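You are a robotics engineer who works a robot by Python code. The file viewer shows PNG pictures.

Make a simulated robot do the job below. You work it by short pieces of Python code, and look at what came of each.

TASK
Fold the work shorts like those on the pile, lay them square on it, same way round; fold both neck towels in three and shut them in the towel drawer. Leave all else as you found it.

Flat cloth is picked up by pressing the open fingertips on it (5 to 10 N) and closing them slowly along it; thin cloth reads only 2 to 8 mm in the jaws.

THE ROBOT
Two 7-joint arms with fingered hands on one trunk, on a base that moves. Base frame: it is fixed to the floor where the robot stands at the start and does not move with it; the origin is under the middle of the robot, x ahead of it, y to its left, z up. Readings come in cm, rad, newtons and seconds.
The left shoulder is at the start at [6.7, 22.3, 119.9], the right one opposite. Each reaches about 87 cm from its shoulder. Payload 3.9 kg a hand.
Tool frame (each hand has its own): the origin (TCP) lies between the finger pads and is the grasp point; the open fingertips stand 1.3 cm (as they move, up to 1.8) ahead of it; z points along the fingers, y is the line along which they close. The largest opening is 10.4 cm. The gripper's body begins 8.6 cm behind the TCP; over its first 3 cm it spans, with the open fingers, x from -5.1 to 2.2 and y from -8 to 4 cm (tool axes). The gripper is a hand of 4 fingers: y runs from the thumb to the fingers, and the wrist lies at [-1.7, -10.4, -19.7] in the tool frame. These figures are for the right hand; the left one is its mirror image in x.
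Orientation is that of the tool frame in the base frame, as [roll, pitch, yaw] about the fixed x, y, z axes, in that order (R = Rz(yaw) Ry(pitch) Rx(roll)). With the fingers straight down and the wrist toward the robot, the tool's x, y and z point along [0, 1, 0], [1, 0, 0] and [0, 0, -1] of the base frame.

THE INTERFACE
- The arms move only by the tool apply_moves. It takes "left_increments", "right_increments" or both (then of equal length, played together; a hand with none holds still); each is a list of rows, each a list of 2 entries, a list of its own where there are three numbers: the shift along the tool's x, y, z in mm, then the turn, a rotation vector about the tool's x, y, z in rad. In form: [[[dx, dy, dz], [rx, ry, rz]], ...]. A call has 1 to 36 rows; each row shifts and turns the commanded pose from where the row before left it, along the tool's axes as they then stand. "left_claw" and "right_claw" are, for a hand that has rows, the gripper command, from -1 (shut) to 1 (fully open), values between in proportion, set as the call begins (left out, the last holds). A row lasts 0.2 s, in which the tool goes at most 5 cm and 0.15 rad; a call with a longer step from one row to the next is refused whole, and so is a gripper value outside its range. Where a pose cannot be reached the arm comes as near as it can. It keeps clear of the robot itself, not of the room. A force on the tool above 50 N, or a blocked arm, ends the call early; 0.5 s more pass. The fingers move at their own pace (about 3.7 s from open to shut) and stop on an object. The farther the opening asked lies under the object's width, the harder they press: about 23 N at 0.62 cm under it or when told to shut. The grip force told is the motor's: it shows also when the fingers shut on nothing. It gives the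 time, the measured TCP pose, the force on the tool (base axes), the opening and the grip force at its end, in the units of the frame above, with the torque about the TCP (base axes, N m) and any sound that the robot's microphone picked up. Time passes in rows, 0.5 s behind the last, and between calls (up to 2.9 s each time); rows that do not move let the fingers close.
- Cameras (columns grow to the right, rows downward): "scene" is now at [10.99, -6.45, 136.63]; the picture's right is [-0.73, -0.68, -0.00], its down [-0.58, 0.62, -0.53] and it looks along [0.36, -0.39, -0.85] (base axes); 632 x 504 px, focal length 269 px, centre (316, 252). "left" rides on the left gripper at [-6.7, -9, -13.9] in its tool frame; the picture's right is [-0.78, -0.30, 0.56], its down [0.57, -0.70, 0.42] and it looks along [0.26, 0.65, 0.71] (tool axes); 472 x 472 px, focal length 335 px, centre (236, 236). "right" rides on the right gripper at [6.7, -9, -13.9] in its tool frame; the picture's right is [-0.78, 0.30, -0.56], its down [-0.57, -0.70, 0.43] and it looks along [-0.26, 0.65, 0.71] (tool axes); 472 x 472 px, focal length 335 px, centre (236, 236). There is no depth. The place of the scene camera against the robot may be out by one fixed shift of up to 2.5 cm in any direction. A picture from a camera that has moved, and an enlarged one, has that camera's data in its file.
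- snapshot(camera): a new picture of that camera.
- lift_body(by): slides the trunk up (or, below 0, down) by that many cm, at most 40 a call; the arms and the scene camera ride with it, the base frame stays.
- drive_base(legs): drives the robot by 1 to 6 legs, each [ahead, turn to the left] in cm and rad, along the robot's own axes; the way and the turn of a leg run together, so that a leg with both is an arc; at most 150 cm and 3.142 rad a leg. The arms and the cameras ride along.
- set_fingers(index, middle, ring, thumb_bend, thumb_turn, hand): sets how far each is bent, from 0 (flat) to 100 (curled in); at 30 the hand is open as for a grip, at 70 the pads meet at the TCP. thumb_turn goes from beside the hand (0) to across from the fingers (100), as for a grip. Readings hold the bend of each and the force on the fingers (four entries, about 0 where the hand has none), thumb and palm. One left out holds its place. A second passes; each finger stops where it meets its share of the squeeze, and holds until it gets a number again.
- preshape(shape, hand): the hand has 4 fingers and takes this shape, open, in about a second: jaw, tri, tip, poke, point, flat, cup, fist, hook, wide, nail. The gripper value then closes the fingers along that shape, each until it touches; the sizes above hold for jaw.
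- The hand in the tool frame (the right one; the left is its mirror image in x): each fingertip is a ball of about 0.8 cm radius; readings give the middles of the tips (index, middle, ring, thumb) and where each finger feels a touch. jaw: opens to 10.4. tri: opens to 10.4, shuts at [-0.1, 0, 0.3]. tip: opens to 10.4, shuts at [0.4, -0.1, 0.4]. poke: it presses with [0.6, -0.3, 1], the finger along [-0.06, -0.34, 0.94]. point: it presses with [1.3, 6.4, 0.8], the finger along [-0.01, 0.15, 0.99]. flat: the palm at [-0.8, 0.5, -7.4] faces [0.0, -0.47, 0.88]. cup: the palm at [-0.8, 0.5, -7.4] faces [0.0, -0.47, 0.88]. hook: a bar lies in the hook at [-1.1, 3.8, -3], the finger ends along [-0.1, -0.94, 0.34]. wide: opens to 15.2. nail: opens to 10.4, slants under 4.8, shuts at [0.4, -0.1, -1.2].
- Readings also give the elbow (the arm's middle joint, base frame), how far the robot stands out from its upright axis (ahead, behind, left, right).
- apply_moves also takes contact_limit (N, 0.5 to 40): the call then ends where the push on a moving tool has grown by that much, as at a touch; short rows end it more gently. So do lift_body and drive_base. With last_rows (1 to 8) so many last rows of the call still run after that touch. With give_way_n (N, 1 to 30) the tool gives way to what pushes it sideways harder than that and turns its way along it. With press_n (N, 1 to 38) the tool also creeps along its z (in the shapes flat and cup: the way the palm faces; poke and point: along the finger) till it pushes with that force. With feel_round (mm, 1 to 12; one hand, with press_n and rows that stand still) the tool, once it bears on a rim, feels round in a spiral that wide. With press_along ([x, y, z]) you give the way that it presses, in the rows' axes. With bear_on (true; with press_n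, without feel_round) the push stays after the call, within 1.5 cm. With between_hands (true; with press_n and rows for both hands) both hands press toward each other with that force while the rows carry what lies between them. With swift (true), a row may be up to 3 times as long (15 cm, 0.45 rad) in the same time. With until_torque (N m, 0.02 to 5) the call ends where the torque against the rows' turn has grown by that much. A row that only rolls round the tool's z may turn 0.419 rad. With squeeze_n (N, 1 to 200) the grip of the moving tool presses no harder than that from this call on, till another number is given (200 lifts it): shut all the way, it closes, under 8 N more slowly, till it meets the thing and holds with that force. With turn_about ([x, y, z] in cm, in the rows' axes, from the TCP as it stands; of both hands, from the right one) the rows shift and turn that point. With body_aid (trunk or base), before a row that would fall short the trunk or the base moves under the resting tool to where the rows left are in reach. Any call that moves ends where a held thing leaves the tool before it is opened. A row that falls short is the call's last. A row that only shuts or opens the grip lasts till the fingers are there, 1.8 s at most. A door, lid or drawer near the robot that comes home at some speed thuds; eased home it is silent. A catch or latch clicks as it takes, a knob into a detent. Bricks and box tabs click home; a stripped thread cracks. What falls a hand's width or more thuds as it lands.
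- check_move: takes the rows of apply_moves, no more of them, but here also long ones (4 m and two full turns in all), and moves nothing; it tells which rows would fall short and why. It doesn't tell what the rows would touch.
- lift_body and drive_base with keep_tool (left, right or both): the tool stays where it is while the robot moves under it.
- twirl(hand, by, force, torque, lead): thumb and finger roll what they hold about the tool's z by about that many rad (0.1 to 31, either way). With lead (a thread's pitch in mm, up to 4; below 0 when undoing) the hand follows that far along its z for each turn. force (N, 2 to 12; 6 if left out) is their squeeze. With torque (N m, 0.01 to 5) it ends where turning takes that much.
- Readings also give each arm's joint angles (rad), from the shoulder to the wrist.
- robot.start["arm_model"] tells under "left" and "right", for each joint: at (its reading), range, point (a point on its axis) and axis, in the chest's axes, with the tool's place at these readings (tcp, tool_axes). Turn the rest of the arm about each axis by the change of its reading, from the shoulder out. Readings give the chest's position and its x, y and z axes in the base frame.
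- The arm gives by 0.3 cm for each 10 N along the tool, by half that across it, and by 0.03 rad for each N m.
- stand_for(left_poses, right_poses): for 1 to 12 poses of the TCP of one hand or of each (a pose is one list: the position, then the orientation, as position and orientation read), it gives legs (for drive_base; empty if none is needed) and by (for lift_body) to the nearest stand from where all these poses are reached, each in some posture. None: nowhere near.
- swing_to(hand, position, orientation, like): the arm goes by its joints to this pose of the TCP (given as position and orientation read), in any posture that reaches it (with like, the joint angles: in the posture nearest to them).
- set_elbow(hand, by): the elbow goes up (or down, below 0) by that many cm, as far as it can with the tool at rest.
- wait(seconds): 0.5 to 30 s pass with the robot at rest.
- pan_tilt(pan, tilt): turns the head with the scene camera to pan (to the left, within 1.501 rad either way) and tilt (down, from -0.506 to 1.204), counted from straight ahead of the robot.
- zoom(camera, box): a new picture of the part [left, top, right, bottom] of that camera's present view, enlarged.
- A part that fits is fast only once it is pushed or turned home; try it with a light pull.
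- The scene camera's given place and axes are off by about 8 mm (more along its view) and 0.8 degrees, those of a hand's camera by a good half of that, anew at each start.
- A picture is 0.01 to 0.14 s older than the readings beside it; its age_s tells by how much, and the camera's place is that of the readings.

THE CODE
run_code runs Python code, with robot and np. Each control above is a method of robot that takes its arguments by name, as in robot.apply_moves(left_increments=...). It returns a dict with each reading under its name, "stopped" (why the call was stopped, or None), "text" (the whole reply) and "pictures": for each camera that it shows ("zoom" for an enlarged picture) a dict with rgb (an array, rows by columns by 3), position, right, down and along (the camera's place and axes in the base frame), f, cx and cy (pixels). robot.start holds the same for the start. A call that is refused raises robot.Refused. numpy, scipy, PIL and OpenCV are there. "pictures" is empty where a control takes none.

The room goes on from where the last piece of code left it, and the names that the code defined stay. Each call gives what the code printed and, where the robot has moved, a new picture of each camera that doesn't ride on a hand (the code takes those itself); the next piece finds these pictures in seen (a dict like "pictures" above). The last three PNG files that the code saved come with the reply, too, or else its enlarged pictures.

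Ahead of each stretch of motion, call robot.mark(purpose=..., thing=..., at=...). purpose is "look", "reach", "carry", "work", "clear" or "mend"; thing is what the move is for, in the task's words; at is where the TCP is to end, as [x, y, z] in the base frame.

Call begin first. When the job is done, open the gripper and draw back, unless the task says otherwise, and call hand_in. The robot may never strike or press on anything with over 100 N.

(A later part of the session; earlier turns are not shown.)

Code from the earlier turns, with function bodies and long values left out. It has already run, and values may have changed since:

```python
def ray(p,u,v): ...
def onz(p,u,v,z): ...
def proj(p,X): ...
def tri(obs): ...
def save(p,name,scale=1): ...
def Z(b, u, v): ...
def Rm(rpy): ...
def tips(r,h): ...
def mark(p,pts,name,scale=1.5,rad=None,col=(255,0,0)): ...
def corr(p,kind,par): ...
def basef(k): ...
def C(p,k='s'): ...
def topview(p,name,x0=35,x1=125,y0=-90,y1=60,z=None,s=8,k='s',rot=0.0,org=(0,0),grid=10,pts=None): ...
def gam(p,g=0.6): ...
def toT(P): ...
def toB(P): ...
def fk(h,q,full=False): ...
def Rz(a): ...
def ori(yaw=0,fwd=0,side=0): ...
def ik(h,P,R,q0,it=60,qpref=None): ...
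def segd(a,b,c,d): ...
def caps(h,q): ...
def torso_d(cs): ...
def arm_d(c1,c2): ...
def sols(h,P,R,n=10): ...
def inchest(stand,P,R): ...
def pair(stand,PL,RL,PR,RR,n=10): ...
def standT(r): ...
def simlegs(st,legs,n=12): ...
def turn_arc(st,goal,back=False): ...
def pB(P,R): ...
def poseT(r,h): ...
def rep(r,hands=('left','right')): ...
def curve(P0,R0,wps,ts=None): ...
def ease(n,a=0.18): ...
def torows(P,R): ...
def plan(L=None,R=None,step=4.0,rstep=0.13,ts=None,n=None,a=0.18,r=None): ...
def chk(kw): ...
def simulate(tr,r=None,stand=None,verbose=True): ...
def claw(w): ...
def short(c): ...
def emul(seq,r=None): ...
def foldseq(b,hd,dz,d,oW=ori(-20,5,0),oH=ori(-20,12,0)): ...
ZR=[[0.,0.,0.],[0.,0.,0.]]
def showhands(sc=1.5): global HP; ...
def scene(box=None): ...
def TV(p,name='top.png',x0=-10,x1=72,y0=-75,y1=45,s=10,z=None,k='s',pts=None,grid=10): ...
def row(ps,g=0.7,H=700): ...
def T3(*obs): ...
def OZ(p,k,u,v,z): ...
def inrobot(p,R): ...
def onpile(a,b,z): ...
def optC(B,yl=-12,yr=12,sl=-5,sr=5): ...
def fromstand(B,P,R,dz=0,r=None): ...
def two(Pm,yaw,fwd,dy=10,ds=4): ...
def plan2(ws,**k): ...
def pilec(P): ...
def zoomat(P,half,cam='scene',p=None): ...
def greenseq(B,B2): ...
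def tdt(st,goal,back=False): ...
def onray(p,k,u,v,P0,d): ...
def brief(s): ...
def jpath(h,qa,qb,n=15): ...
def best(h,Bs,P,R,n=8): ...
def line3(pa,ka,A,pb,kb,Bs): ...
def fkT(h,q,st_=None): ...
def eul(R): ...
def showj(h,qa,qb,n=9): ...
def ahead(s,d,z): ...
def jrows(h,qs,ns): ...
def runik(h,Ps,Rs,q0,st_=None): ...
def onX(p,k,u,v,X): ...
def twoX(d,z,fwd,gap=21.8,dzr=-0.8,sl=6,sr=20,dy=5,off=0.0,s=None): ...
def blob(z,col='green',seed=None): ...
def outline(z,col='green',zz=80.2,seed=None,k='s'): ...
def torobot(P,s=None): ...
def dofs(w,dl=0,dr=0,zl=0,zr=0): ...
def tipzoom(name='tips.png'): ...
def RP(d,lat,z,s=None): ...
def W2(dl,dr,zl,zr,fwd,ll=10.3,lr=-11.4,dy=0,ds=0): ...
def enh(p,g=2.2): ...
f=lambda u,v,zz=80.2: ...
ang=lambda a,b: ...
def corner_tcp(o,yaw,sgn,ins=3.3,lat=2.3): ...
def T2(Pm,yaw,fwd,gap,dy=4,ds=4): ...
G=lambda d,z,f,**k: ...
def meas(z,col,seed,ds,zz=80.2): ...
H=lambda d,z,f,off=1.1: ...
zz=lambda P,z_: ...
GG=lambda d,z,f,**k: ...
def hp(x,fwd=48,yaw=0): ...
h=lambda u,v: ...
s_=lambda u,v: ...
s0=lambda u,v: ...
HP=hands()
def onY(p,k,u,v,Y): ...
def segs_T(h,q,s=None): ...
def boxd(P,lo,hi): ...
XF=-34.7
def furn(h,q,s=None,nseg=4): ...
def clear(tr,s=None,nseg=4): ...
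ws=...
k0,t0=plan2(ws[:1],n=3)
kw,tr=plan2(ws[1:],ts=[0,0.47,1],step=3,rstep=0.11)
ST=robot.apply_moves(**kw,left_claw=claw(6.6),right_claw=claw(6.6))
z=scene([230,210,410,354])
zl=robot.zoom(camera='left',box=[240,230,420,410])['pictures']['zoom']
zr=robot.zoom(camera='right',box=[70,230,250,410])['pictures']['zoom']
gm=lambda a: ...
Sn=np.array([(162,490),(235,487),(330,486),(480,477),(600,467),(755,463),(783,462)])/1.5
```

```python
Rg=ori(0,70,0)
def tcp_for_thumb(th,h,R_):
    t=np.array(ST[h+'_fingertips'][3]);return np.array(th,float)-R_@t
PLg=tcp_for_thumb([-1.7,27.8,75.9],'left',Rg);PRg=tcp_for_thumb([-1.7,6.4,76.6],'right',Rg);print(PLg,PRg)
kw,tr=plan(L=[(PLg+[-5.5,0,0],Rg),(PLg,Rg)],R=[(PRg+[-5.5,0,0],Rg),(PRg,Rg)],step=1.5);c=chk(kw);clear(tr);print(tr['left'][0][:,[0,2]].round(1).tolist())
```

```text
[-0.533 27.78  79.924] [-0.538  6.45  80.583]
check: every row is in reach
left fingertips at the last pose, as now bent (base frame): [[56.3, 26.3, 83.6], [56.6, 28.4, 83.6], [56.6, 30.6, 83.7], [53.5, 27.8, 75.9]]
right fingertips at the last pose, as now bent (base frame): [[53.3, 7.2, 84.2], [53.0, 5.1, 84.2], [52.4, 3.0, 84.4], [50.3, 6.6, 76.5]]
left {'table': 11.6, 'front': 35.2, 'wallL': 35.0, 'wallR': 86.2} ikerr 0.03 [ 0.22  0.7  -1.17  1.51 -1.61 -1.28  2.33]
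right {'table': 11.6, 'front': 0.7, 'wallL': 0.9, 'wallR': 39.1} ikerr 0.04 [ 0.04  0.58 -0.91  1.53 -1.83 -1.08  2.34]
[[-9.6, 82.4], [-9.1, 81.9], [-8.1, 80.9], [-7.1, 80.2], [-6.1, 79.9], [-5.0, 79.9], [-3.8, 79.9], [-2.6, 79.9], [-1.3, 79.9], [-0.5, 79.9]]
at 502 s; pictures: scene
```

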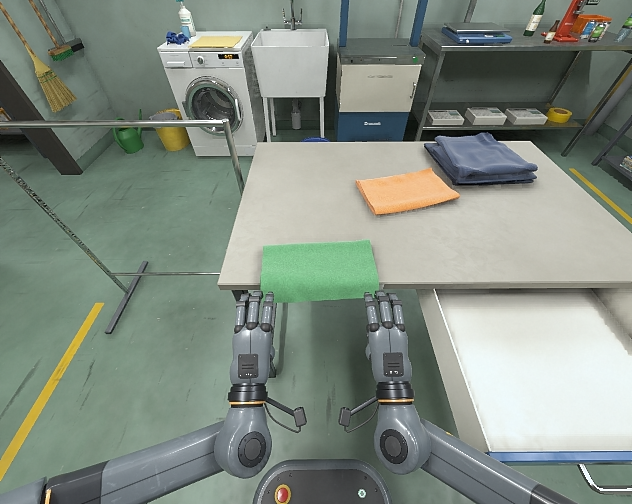

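```python
RgR=ori(0,62,0);PRg=tcp_for_thumb([-1.75,6.3,76.8],'right',RgR);print(PRg)
kw,tr=plan(L=[(PLg+[-5.5,0,0],Rg),(PLg,Rg)],R=[(PRg+[-5.5,0,0],RgR),(PRg,RgR)],step=1.5);c=robot.check_move(**kw);print(short(c));clear(tr)
ST=robot.apply_moves(**kw,contact_limit=8);rep(ST);showhands()
print(toT(tips(ST,'left')).round(1),toT(tips(ST,'right')).round(1))
```

```text
[-0.045  6.35  80.582]
every row is in reach
left {'table': 11.6, 'front': 35.2, 'wallL': 35.0, 'wallR': 86.2} ikerr 0.03 [ 0.22  0.7  -1.17  1.51 -1.61 -1.28  2.33]
right {'table': 11.3, 'front': 2.1, 'wallL': 2.3, 'wallR': 39.0} ikerr 0.03 [ 0.01  0.6  -0.87  1.63 -1.68 -0.95  2.19]
t 506.9 stopped: None stand [-52.771  16.889  -0.339 116.14 ]
  left P [-0.42 27.84 79.84] z [ 0.94  0.01 -0.35] y [0.35 0.   0.94] F [-0.5 -1.2  0.1] w 6.68 gf 0.0 ff [0.0, 0.0, 0.1, 0.1, 0.1, 0.0]
      q [0.218, 0.696, -1.157, 1.511, -1.607, -1.271, 2.323] elbow [-38.   55.2  93.1]
  right P [-0.06  6.41 80.54] z [ 0.88  0.   -0.47] y [ 0.47 -0.01  0.88] F [-0.   1.   0.2] w 6.48 gf 0.1 ff [0.0, 0.0, 0.1, 0.0, 0.1, 0.0]
      q [0.012, 0.599, -0.874, 1.628, -1.677, -0.953, 2.194] elbow [-43.7 -19.9  91. ]
  > left joints allow a turn about the tool's z of: [5.236, -1.396]
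  > right joints allow a turn about the tool's z of: [1.745, -1.222]
[[ 1.4 26.9 83.5]
 [ 1.4 29.  83.5]
 [ 1.1 31.2 83.6]
 [-1.6 27.9 75.8]] [[ 2.2  7.4 83.9]
 [ 2.2  5.3 84. ]
 [ 1.9  3.  84.1]
 [-1.8  6.4 76.8]]
at 507 s; pictures: scene, hands.png
```

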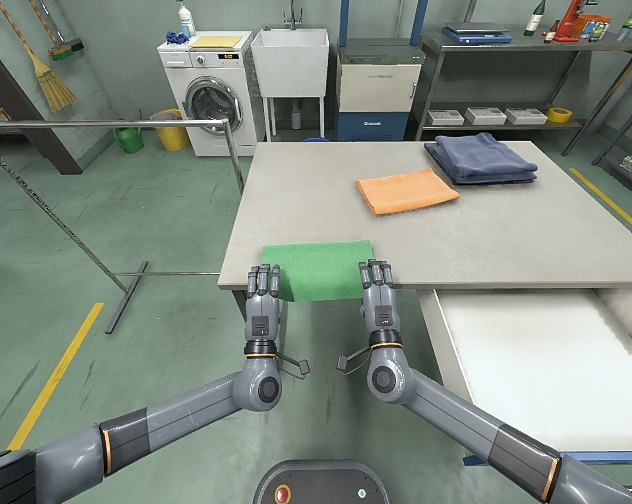

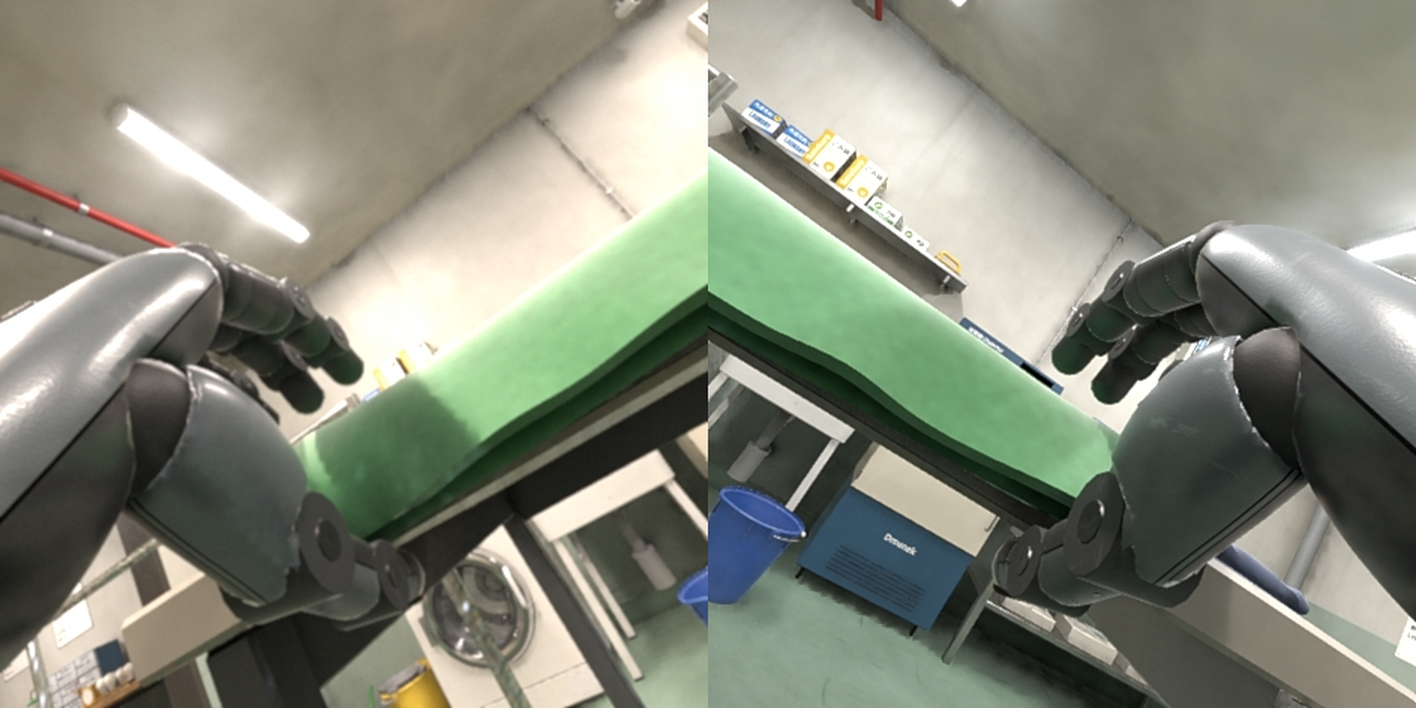

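```python
kw,tr=plan(L=[(np.array([-2.2,27.8,80.5]),Rg)],R=[(np.array([-1.95,6.35,80.7]),RgR)],n=11,a=0.02)
for h_ in ('left','right'): kw[h_+'_increments']+=[ZR]*3
ST=robot.apply_moves(**kw,left_claw=-1,right_claw=-1);rep(ST);showhands();_=tipzoom()
print(ST['left_fingertips'],ST['right_fingertips'])
z=scene([230,210,410,354]);save(z,'a.png',1.5)
```

```text
t 510.1 stopped: None stand [-52.908  16.859  -0.345 116.13 ]
  left P [-2.31 27.82 80.66] z [ 0.94 -0.   -0.33] y [0.33 0.   0.94] F [-1.  -2.1  2.8] w 0.34 gf 22.9 ff [0.1, 0.0, 0.1, 0.0, 0.1, 0.0]
      q [0.188, 0.726, -1.166, 1.569, -1.627, -1.292, 2.309] elbow [-38.9  56.1  93.4]
  right P [-2.06  6.3  81.14] z [ 0.89 -0.   -0.46] y [0.46 0.   0.89] F [0.3 2.  7.8] w 0.36 gf 23.3 ff [0.1, 0.0, 0.0, 0.0, 0.0, 0.0]
      q [-0.028, 0.623, -0.883, 1.682, -1.695, -0.977, 2.176] elbow [-45.  -20.5  91.3]
  > left joints allow a turn about the tool's z of: [5.061, -1.396]
  > right joints allow a turn about the tool's z of: [1.745, -1.222]
[[-0.68, 0.72, 0.51], [1.08, 0.8, 0.47], [2.98, 0.23, 0.09], [-0.13, -1.73, 0.32]] [[0.77, 1.18, 0.56], [-1.11, 1.28, 0.46], [-2.99, 0.49, 0.01], [0.04, -1.0, 0.15]]
at 511 s; pictures: scene, hands.png, tips.png, a.png
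```

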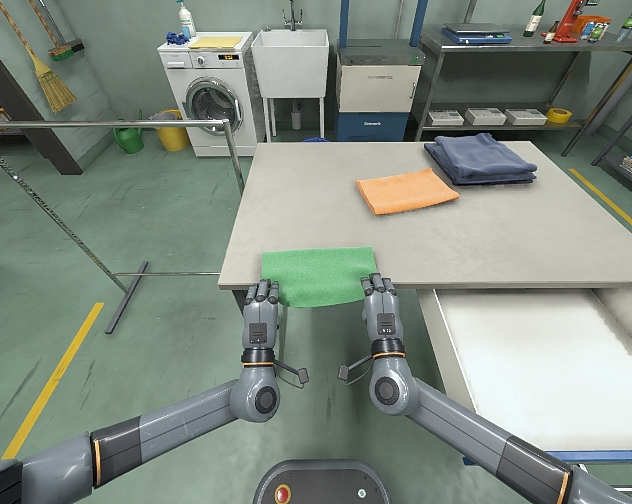

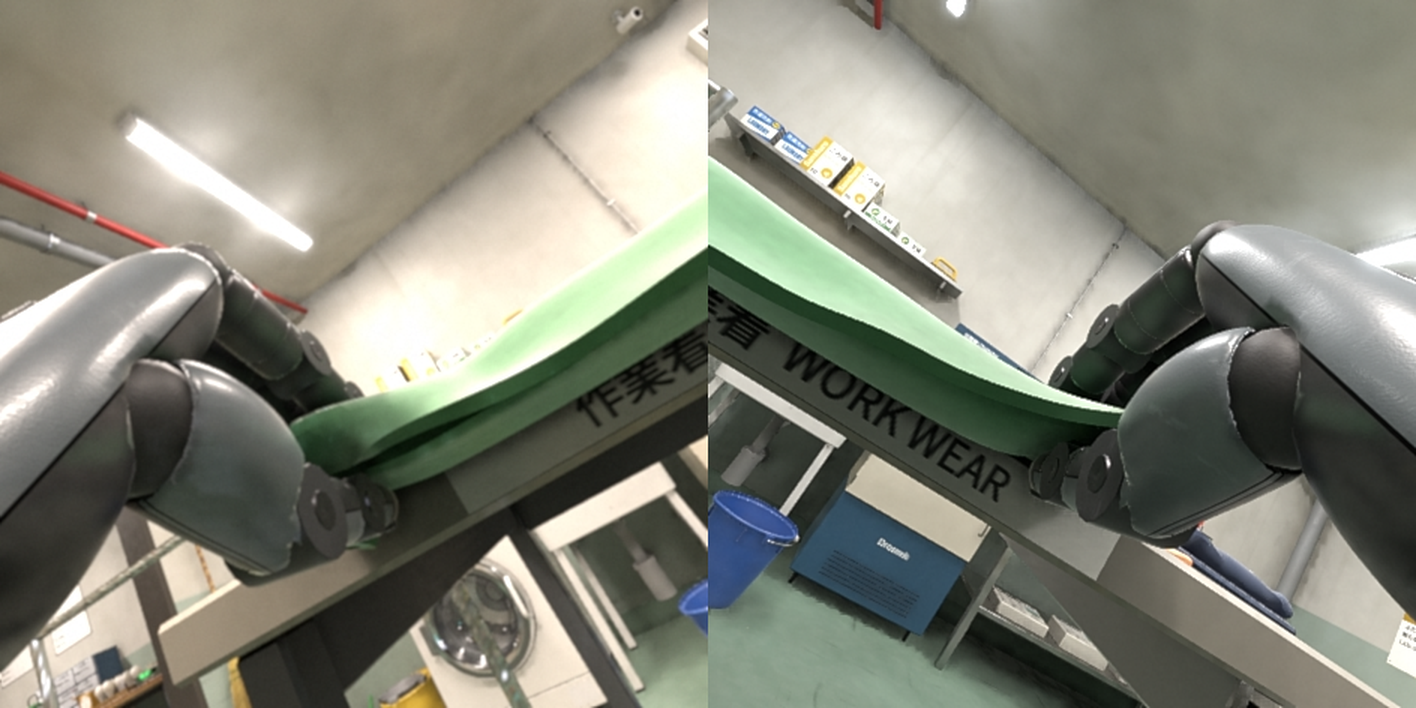

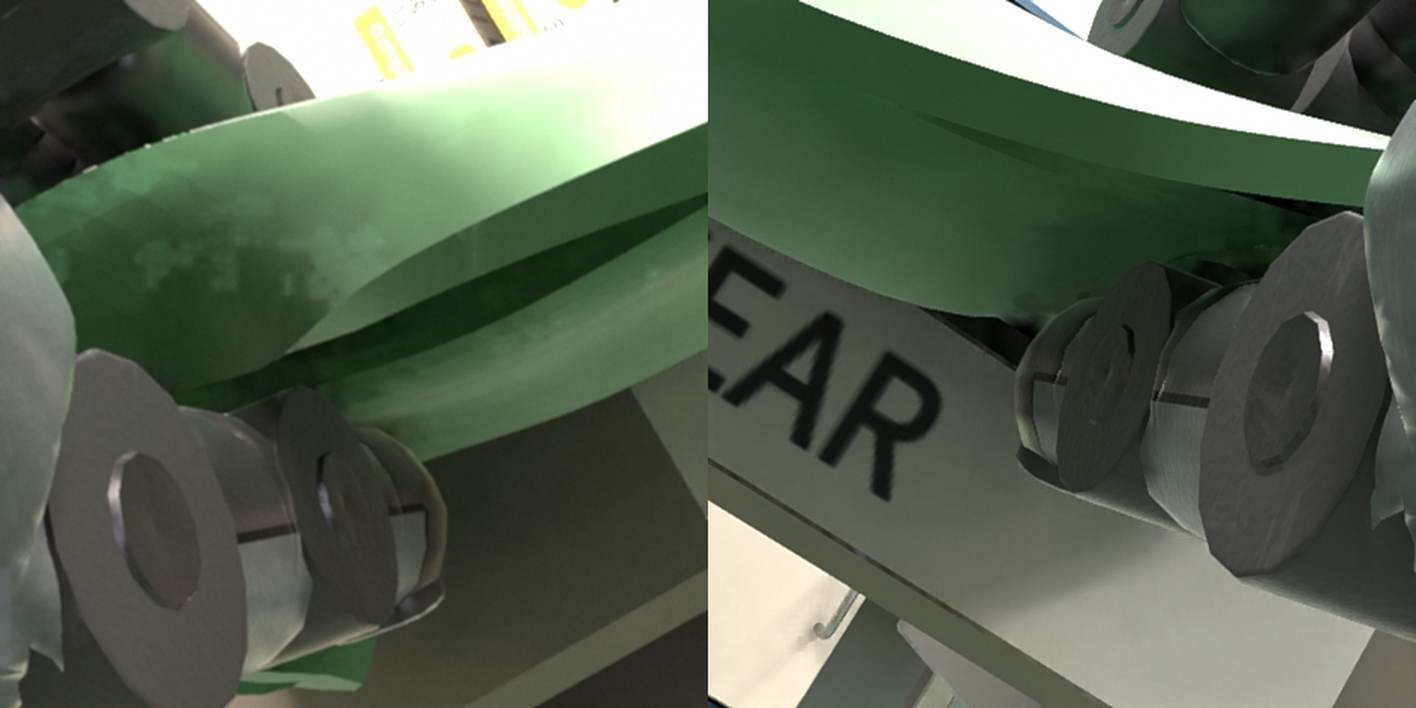

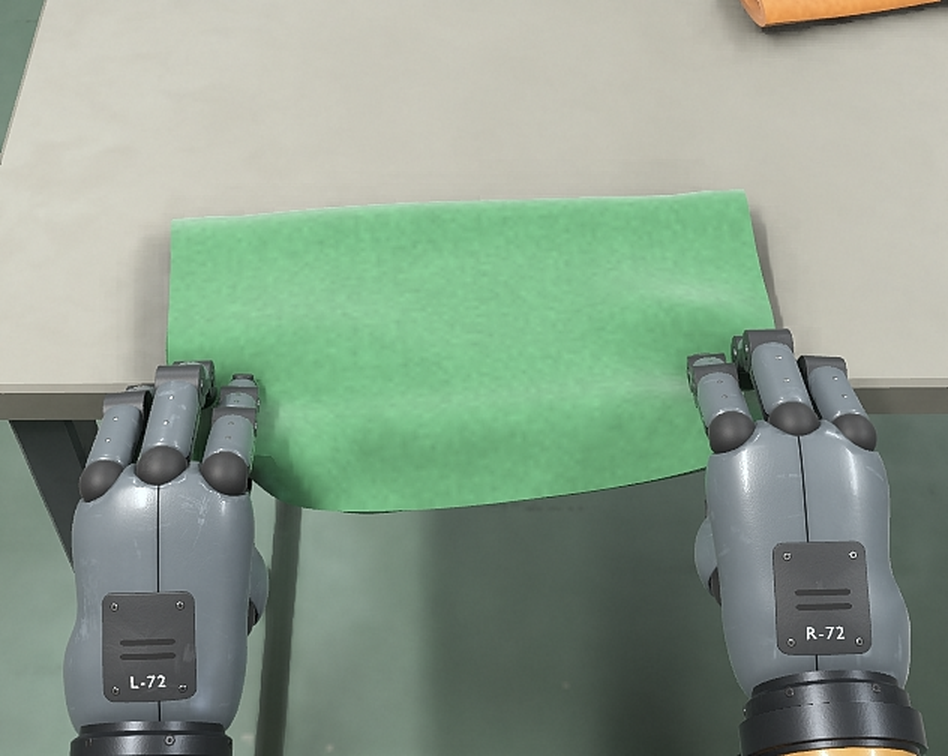

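```python
robot.mark(purpose='carry',thing='folded green neck towel',at=[float(x) for x in toB([-19,-20,69.5])])
ws=[((np.array([-2.2,27.8,86.5]),ori(0,52,0)),(np.array([-1.7,6.35,86.7]),ori(0,48,0))),((np.array([1.5,27.7,96]),ori(-2,22,-1)),(np.array([1.5,6.3,96]),ori(2,22,1)))]
kw,tr=plan2(ws,step=2.0,rstep=0.1);c=robot.check_move(**kw);print(short(c));clear(tr)
if 'every row' in c['text']: ST=robot.apply_moves(**kw)
rep(ST);showhands();_=tipzoom()
z=scene([240,170,400,298]);save(z,'a.png',1.5)
```

```text
every row is in reach
left {'table': 13.4, 'front': 36.0, 'wallL': 35.1, 'wallR': 86.3} ikerr 0.01 [ 0.43  0.86 -0.78  2.33  0.01 -1.37  1.17]
right {'table': 13.3, 'front': 2.3, 'wallL': 2.5, 'wallR': 39.0} ikerr 0.01 [ 0.26  0.5  -0.62  2.28 -0.14 -1.4   0.82]
t 513.1 stopped: None stand [-52.82   16.882  -0.339 116.12 ]
  left P [ 1.71 27.66 95.89] z [ 0.37 -0.03 -0.93] y [ 0.93 -0.03  0.37] F [-0.4 -1.6 -0.4] w 0.0 gf 22.8 ff [0.0, 0.0, 0.1, 0.0, 0.0, 0.0]
      q [0.456, 0.883, -0.805, 2.328, 0.014, -1.37, 1.196] elbow [-31.7  59.   99.6]
  right P [ 1.74  6.32 95.56] z [ 0.36  0.03 -0.93] y [0.93 0.03 0.36] F [-0.1  1.6 -0.3] w 0.0 gf 22.8 ff [0.0, 0.0, 0.1, 0.0, 0.0, 0.1]
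      q [0.279, 0.534, -0.632, 2.274, -0.113, -1.396, 0.862] elbow [-35.2 -18.2  92.1]
  > left joints allow a turn about the tool's z of: [4.538, -0.873]
  > right joints allow a turn about the tool's z of: [0.873, -4.538]
at 514 s; pictures: scene, hands.png, tips.png, a.png
```

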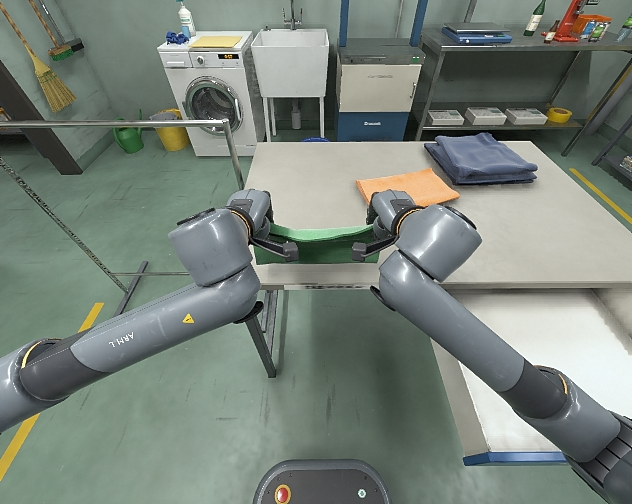

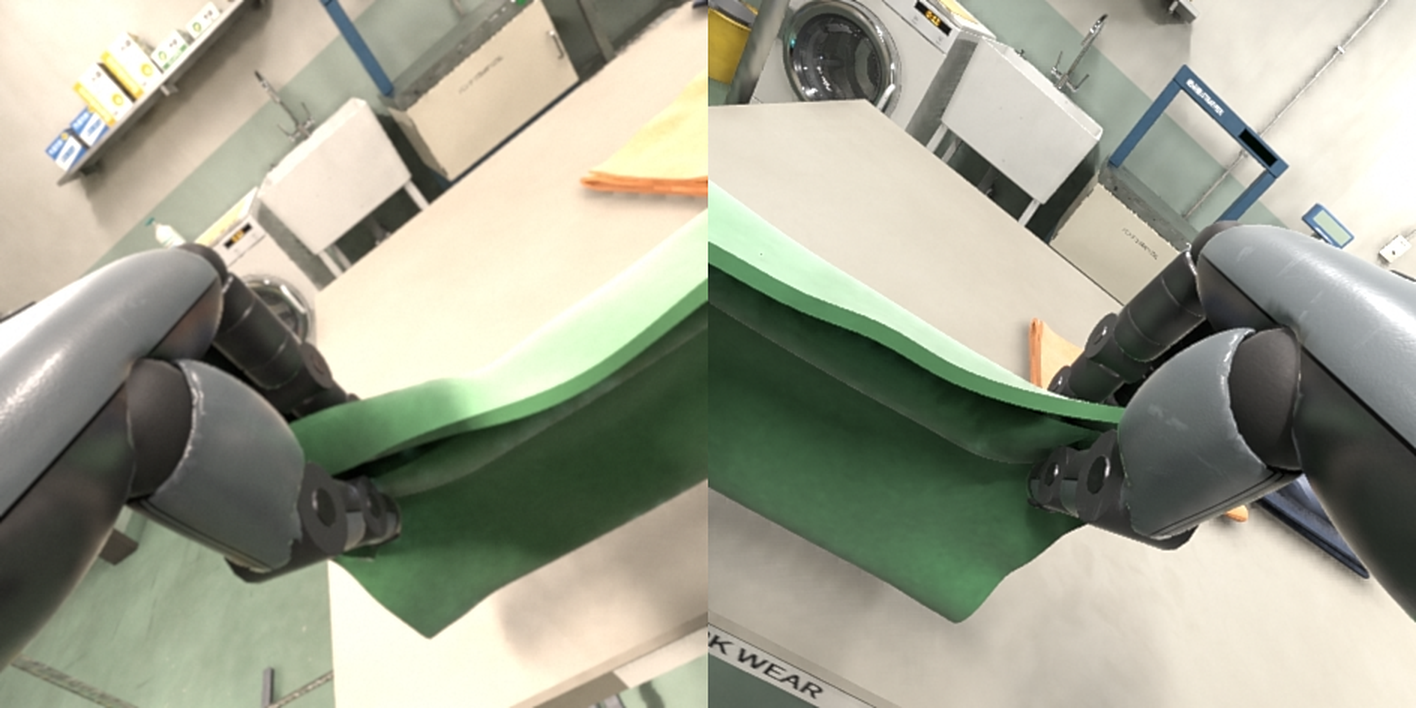

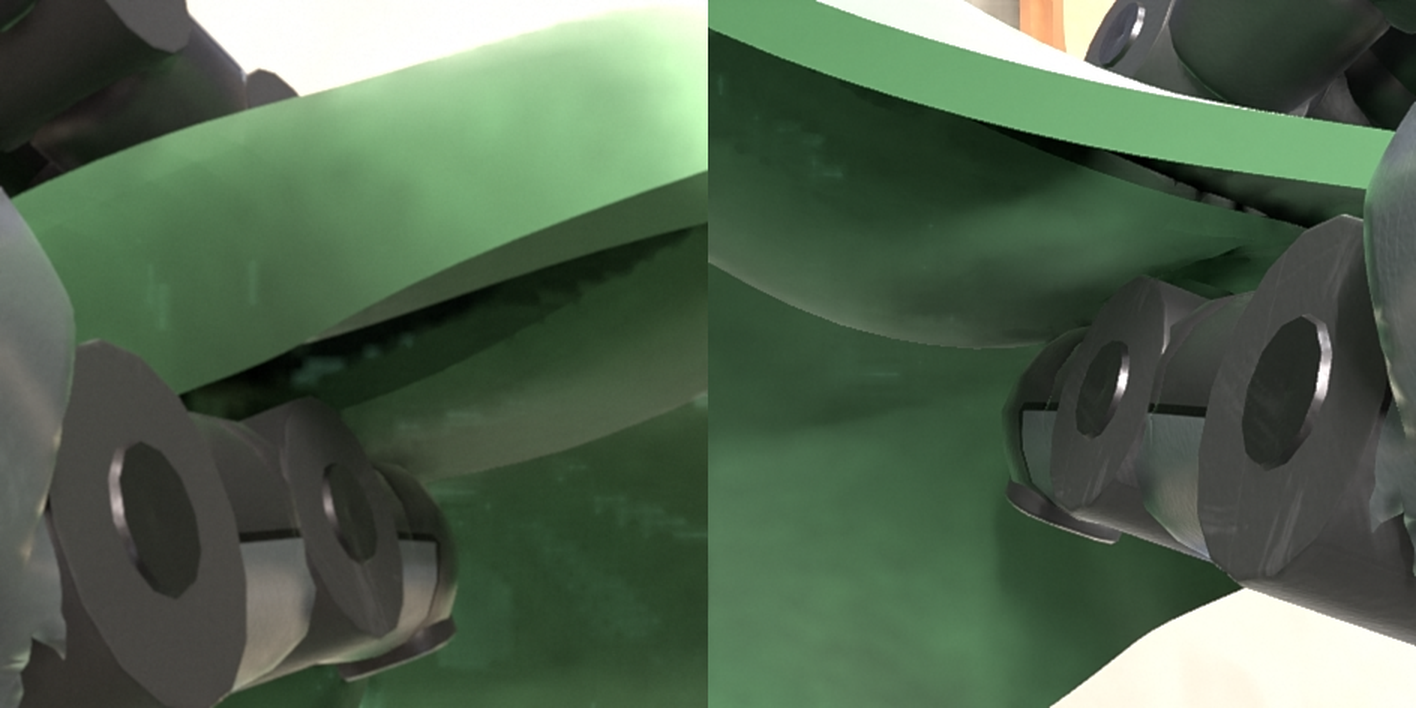

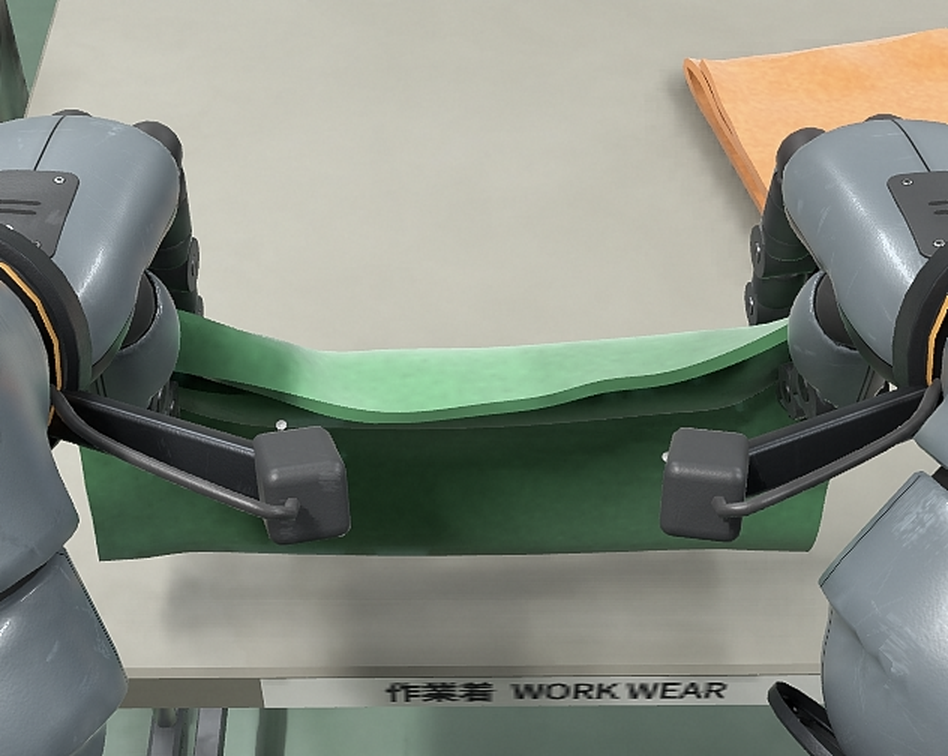

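```python
print(T3((HP['l'],'l',430/1.5,637/1.5),(z,'s',99/1.5,560/1.5)),T3((HP['r'],'r',(958-708)/1.5,622/1.5),(z,'s',812/1.5,550/1.5)))
legs=tdt(standT(ST),[-66,-32,0]);print(np.round(legs,2))
ST=robot.drive_base(legs=legs);rep(ST);showhands()
z=scene([170,170,490,425]);save(z,'a.png',1.5)
```

```text
(array([ 2. , 31.6, 84.4]), array([0.12, 0.12])) (array([ 2.1,  3.6, 84.2]), array([0.09, 0.09]))
[[ 0.   -1.83]
 [50.63  0.  ]
 [ 0.    1.83]]
t 525.9 stopped: None stand [-65.979 -32.576   0.616 116.13 ]
  left P [-11.7  -20.85  95.91] z [ 0.37 -0.03 -0.93] y [ 0.93 -0.02  0.37] F [-0.2 -2.2 -0.7] w 0.0 gf 22.7 ff [0.0, 0.0, 0.0, 0.1, 0.0, 0.0]
      q [0.452, 0.885, -0.796, 2.33, 0.028, -1.363, 1.189] elbow [-45.7   9.9  99.7]
  right P [-11.25 -42.22  95.54] z [ 0.36  0.04 -0.93] y [0.93 0.05 0.36] F [-0.4  1.8 -0.3] w 0.0 gf 22.9 ff [0.0, 0.0, 0.1, 0.1, 0.0, 0.0]
      q [0.278, 0.534, -0.628, 2.274, -0.106, -1.393, 0.857] elbow [-47.9 -67.3  92.1]
at 526 s; pictures: scene, hands.png, a.png
```

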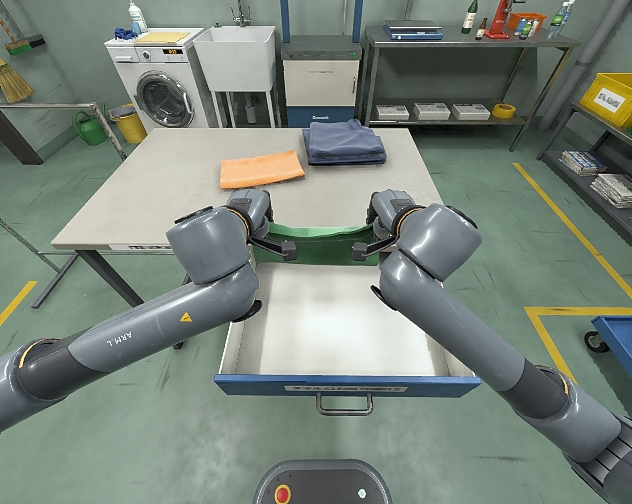

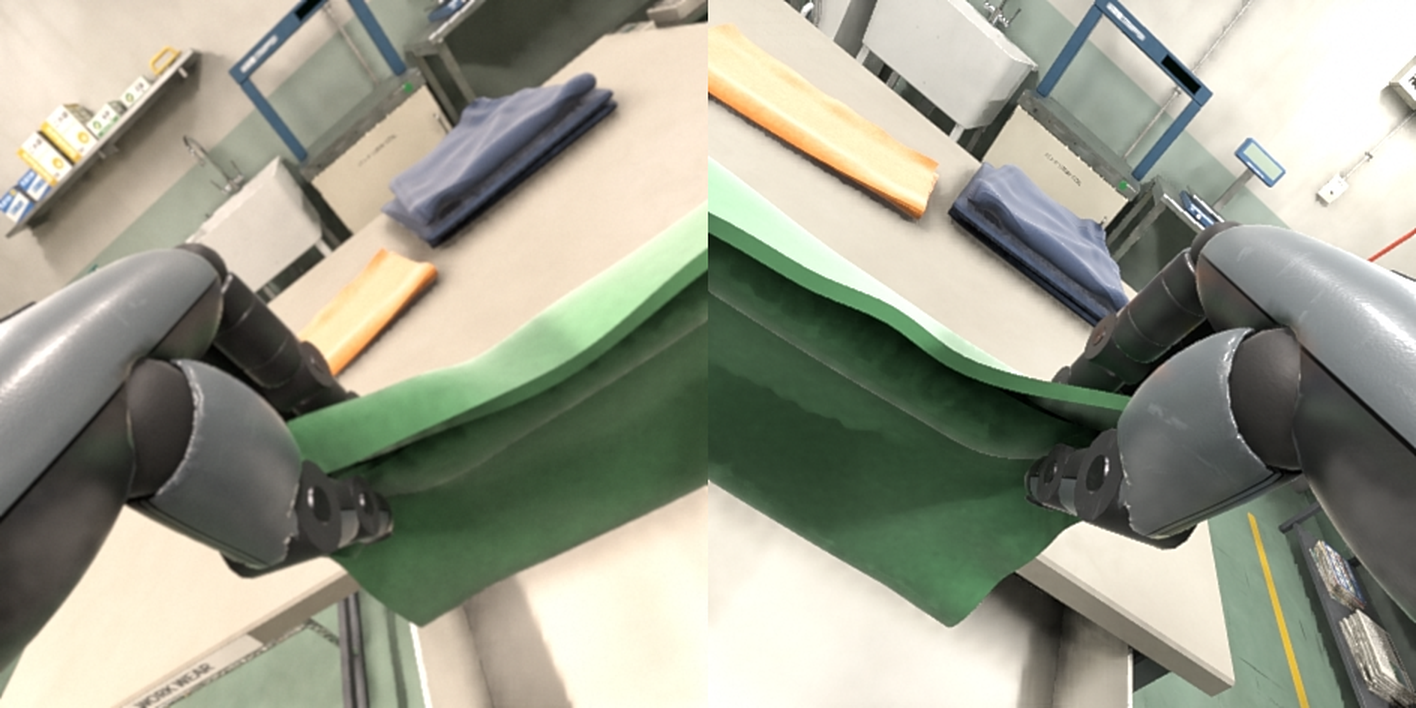

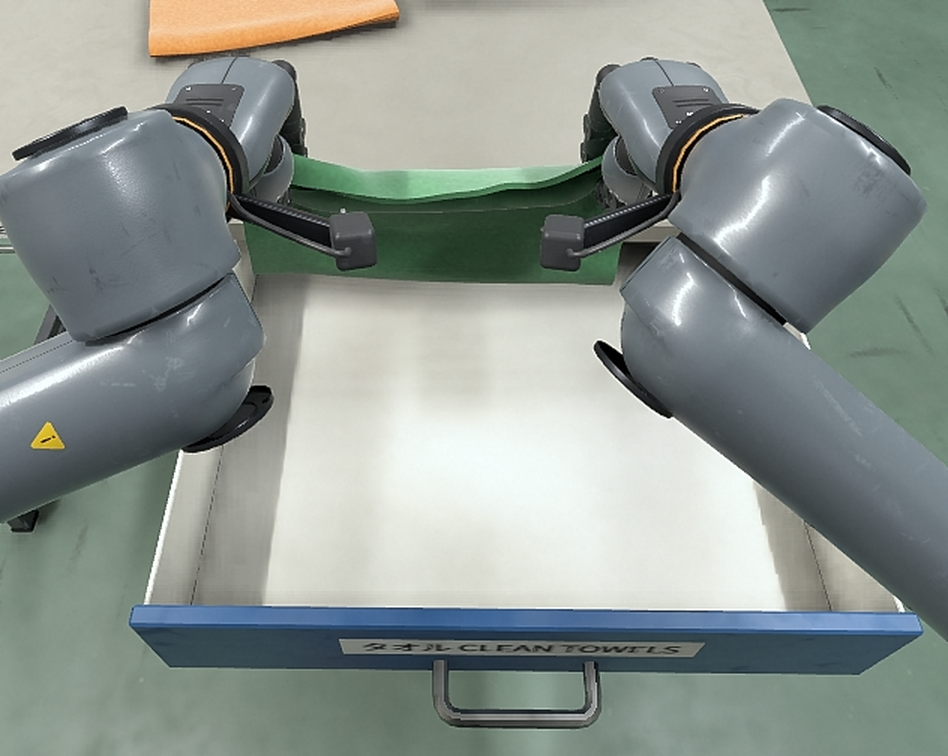

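```python
YD=-36.8
D=lambda x,z_,f,gap=21.3,y=None:T2([x,YD if y is None else y,z_],0,f,gap,dy=2,ds=1)
ws=[D(-7,86,22),D(-4.8,79.6,22),D(-8,77,22),D(-13,72.7,20),D(-17.3,69.3,16)]
k1,t1=plan2(ws[:2],step=2.2);kw,tr=plan2(ws,step=2.0);c=chk(kw);clear(tr,nseg=7)
kx,tx=plan2(ws+[D(-20.5,69.6,10,gap=31),D(-21,82,8,gap=33)],step=2.6);print(short(robot.check_move(**kx)));clear(tx,nseg=7)
print('drawer now',OZ(z,'s',131/1.5,608/1.5,76.4),OZ(z,'s',918/1.5,616/1.5,76.4))
```

```text
check: every row is in reach
left fingertips at the last pose, as now bent (base frame): [[30.6, -24.2, 68.9], [31.0, -22.4, 68.9], [31.0, -20.5, 69.2], [28.6, -22.9, 68.4]]
right fingertips at the last pose, as now bent (base frame): [[28.2, -43.8, 69.0], [28.1, -45.6, 69.1], [27.0, -47.4, 69.3], [26.1, -44.3, 68.7]]
left {'table': 0.6, 'front': 1.9, 'wallL': 5.9, 'wallR': 26.9} ikerr 0.03 [ 0.24  0.64 -1.17  1.78 -0.51 -1.03  1.53]
right {'table': 0.7, 'front': 1.9, 'wallL': 26.6, 'wallR': 8.3} ikerr 0.03 [-0.18  0.52 -0.68  1.85 -0.51 -0.74  1.08]
every row is in reach
left {'table': 0.6, 'front': 1.7, 'wallL': 3.8, 'wallR': 26.9} ikerr 0.03 [ 0.24  0.97 -1.01  2.34 -0.07 -1.28  1.32]
right {'table': 0.6, 'front': 1.7, 'wallL': 26.6, 'wallR': 4.1} ikerr 0.03 [-0.22  0.88 -0.51  2.38  0.01 -1.1   0.93]
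drawer now [-33.3 -10.4  76.4] [-33.7 -63.2  76.4]
at 526 s; pictures: scene
```

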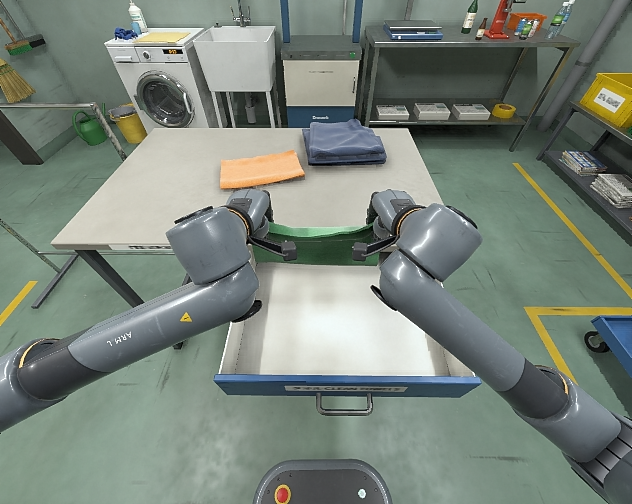

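```python
robot.mark(purpose='carry',thing='folded green neck towel: lay it in the towel drawer',at=[float(x) for x in toB(D(-17.6,69.4,16)[0][0])])
ws=[D(-7,86.5,22),D(-5.2,80.0,22),D(-8.2,77,22),D(-13.2,72.7,20),D(-17.6,69.4,16)]
kw,tr=plan2(ws,ts=[0,0.22,0.42,0.58,0.78,1],n=22);c=robot.check_move(**kw);print(short(c),max(np.linalg.norm(r[0]) for r in kw['left_increments']));print(tr['left'][0][:,[0,2]].round(1).tolist())
if 'every row' in c['text']: ST=robot.apply_moves(**kw)
rep(ST);showhands()
z=scene([230,240,450,415]);save(z,'a.png',1.5)
```

```text
every row is in reach 27.06522121898794
[[-11.7, 95.9], [-11.2, 95.0], [-10.3, 93.5], [-9.3, 91.5], [-8.2, 89.4], [-7.3, 87.4], [-6.7, 85.5], [-6.0, 83.7], [-5.5, 82.0], [-5.2, 80.5], [-5.4, 79.4], [-6.3, 78.4], [-7.5, 77.6], [-8.7, 76.6], [-9.9, 75.4], [-11.3, 74.3], [-12.6, 73.2], [-13.7, 72.3], [-14.8, 71.4], [-15.8, 70.7], [-16.7, 70.0], [-17.3, 69.6], [-17.6, 69.4]]
t 531.2 stopped: None stand [-65.998 -32.579   0.565 116.14 ]
  left P [-17.55 -26.19  69.37] z [ 0.28 -0.02 -0.96] y [ 0.96 -0.03  0.28] F [-0.1 -1.7  0.9] w 0.0 gf 22.7 ff [0.0, 0.1, 0.0, 0.1, 0.0, 0.0]
      q [0.227, 0.635, -1.164, 1.789, -0.518, -1.026, 1.529] elbow [-51.4   4.5  92.2]
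  right P [-17.68 -47.48  69.44] z [ 0.28  0.02 -0.96] y [0.96 0.03 0.28] F [-0.1  1.5  1. ] w 0.0 gf 23.1 ff [0.0, 0.0, 0.0, 0.1, 0.0, 0.0]
      q [-0.197, 0.515, -0.672, 1.866, -0.518, -0.738, 1.079] elbow [-62.4 -67.4  90.2]
  > left joints allow a turn about the tool's z of: [4.712, -1.047]
  > right joints allow a turn about the tool's z of: [0.873, -6.109]
at 531 s; pictures: scene, hands.png, a.png
```

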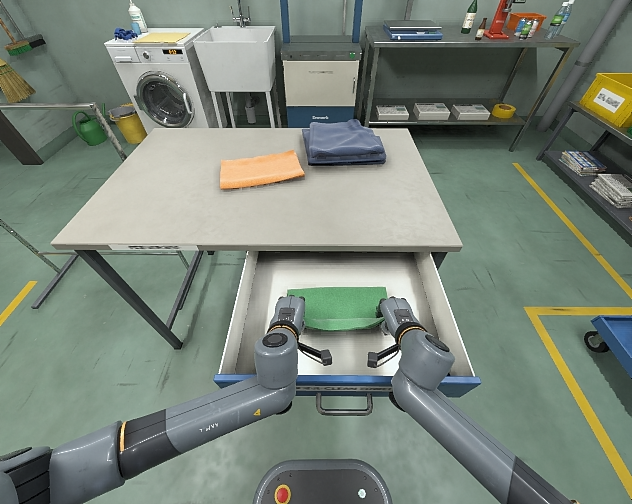

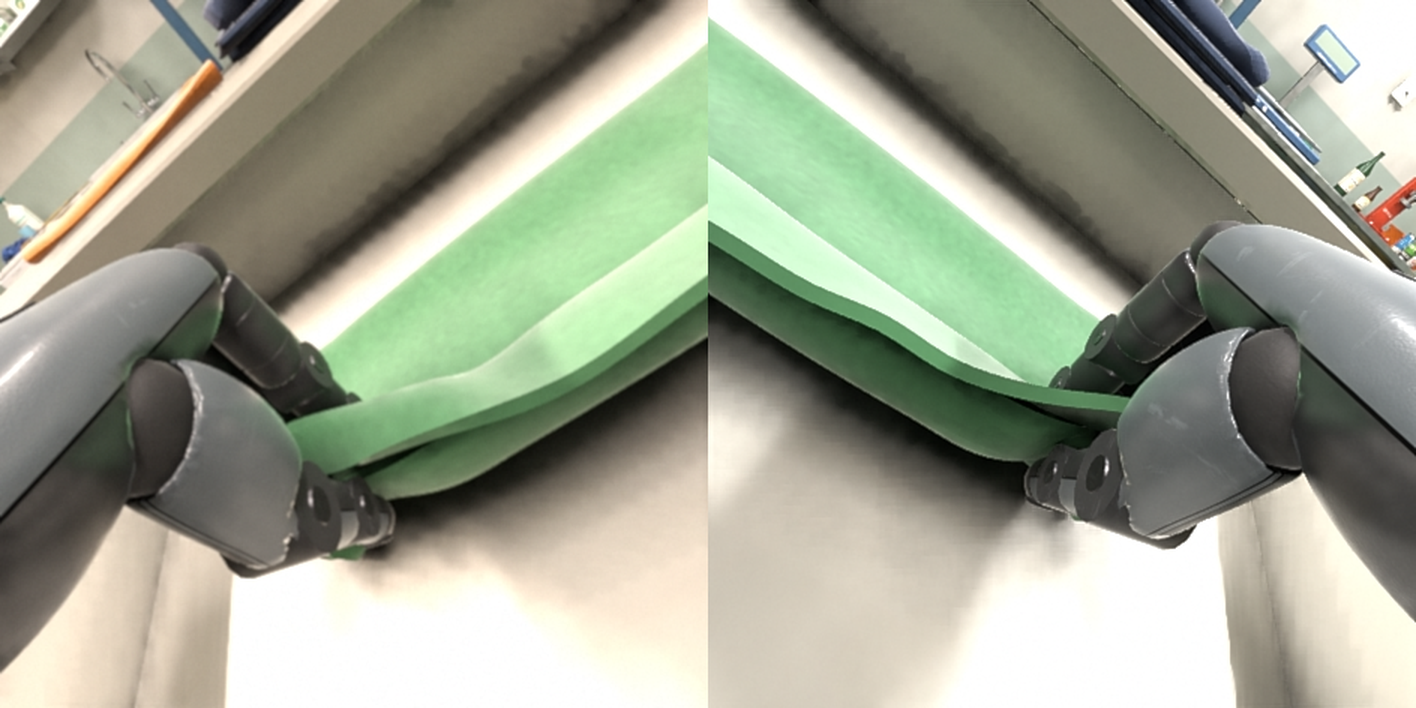

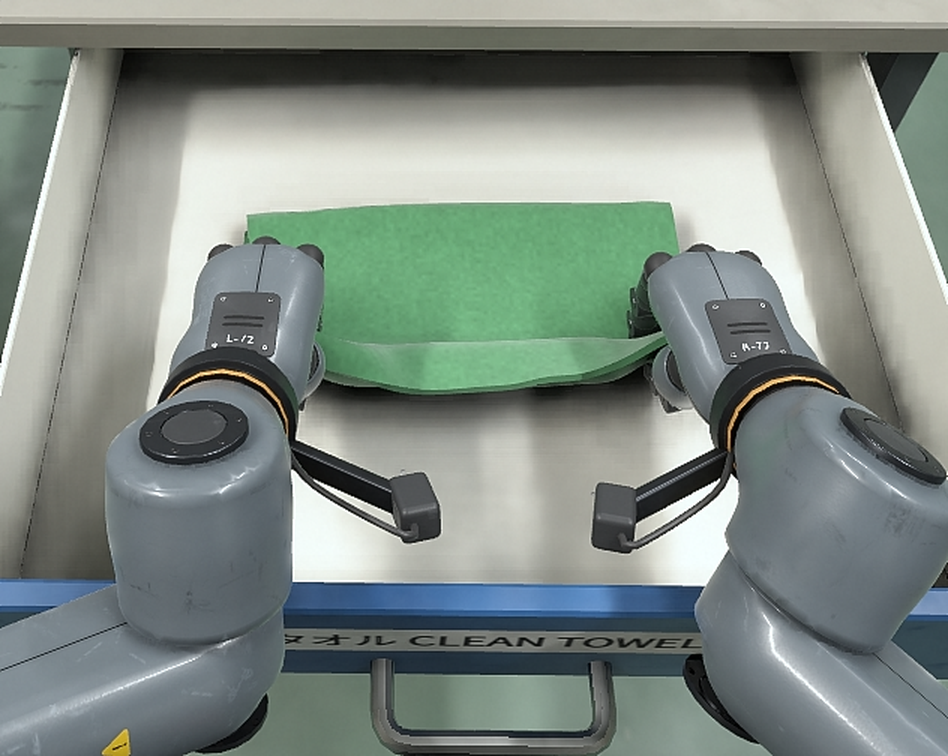

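```python
rep(ST)
showhands()
```

```text
t 531.2 stopped: None stand [-65.998 -32.579   0.565 116.14 ]
  left P [-17.55 -26.19  69.37] z [ 0.28 -0.02 -0.96] y [ 0.96 -0.03  0.28] F [-0.1 -1.7  0.9] w 0.0 gf 22.7 ff [0.0, 0.1, 0.0, 0.1, 0.0, 0.0]
      q [0.227, 0.635, -1.164, 1.789, -0.518, -1.026, 1.529] elbow [-51.4   4.5  92.2]
  right P [-17.68 -47.48  69.44] z [ 0.28  0.02 -0.96] y [0.96 0.03 0.28] F [-0.1  1.5  1. ] w 0.0 gf 23.1 ff [0.0, 0.0, 0.0, 0.1, 0.0, 0.0]
      q [-0.197, 0.515, -0.672, 1.866, -0.518, -0.738, 1.079] elbow [-62.4 -67.4  90.2]
  > left joints allow a turn about the tool's z of: [4.712, -1.047]
  > right joints allow a turn about the tool's z of: [0.873, -6.109]
<lambda> (x, z_, f, gap=21.3, y=None)
at 531 s; pictures: hands.png
```

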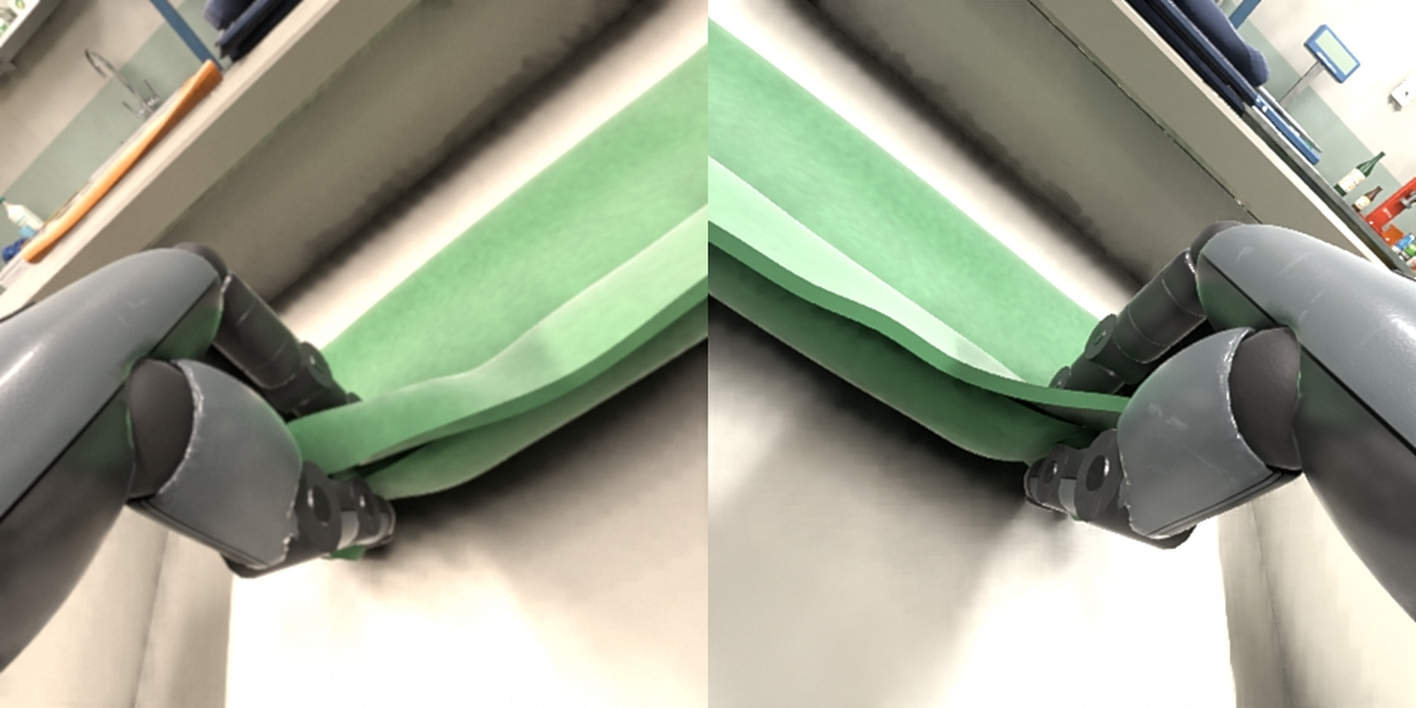

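```python
p=scene()
print(type(p))
ws=[D(-17.7,69.8,16,gap=21.3),D(-20.5,69.6,10,gap=31),D(-21,82,8,gap=33)]
print(ws[0])
kw,tr=plan2(ws[1:])
print({k:len(v) for k,v in kw.items()})
print(chk(kw))
print(clear(tr,nseg=7))
print(claw(4.2), claw(6.6))
for h in ['left','right']: print(h,np.round(tips(ST,h),1))
```

```text
<class 'dict'>
((array([-17.7 , -26.15,  69.8 ]), array([[ 0.038,  0.961,  0.275],
       [ 0.999, -0.035, -0.017],
       [-0.007,  0.275, -0.961]])), (array([-17.7 , -47.45,  69.8 ]), array([[-0.038,  0.961,  0.275],
       [ 0.999,  0.035,  0.017],
       [ 0.007,  0.275, -0.961]])))
{'left_increments': 8, 'right_increments': 8}
check: every row is in reach
left fingertips at the last pose, as now bent (base frame): [[27.7, -17.8, 81.7], [28.1, -16.1, 81.6], [28.2, -14.2, 81.9], [25.6, -16.4, 81.4]]
right fingertips at the last pose, as now bent (base frame): [[23.7, -49.0, 81.6], [23.5, -50.8, 81.7], [22.7, -52.6, 82.0], [21.6, -49.5, 81.5]]
{'stopped': None, 'text': 'every row is in reach\nleft fingertips at the last pose, as now bent (base frame): [[27.7, -17.8, 81.7], [28.1, -16.1, 81.6], [28.2, -14.2, 81.9], [25.6, -16.4, 81.4]]\nright fingertips at the last pose, as now bent (base frame): [[23.7, -49.0, 81.6], [23.5, -50.8, 81.7], [22.7, -52.6, 82.0], [21.6, -49.5, 81.5]]', 'every row is in reach': '', 'left fingertips at the last pose, as now bent (base frame)': [[27.7, -17.8, 81.7], [28.1, -16.1, 81.6], [28.2, -14.2, 81.9], [25.6, -16.4, 81.4]], 'right fingertips at the last pose, as now bent (base frame)': [[23.7, -49.0, 81.6], [23.5, -50.8, 81.7], [22.7, -52.6, 82.0], [21.6, -49.5, 81.5]], 'pictures': {}}
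left {'table': 12.6, 'front': 1.6, 'wallL': 3.8, 'wallR': 26.9} ikerr 0.0 [ 0.24  0.97 -1.    2.34 -0.07 -1.28  1.31]
right {'table': 12.7, 'front': 1.6, 'wallL': 26.7, 'wallR': 4.1} ikerr 0.0 [-0.22  0.88 -0.51  2.38  0.01 -1.1   0.92]
None
-0.1923076923076923 0.26923076923076916
left [[ 30.2 -24.2  69.1]
 [ 30.7 -22.4  69. ]
 [ 30.7 -20.5  69.3]
 [ 28.3 -22.8  68.5]]
right [[ 27.8 -43.9  69.2]
 [ 27.6 -45.7  69.2]
 [ 26.8 -47.5  69.5]
 [ 25.6 -44.4  68.9]]
at 531 s; pictures: scene
```

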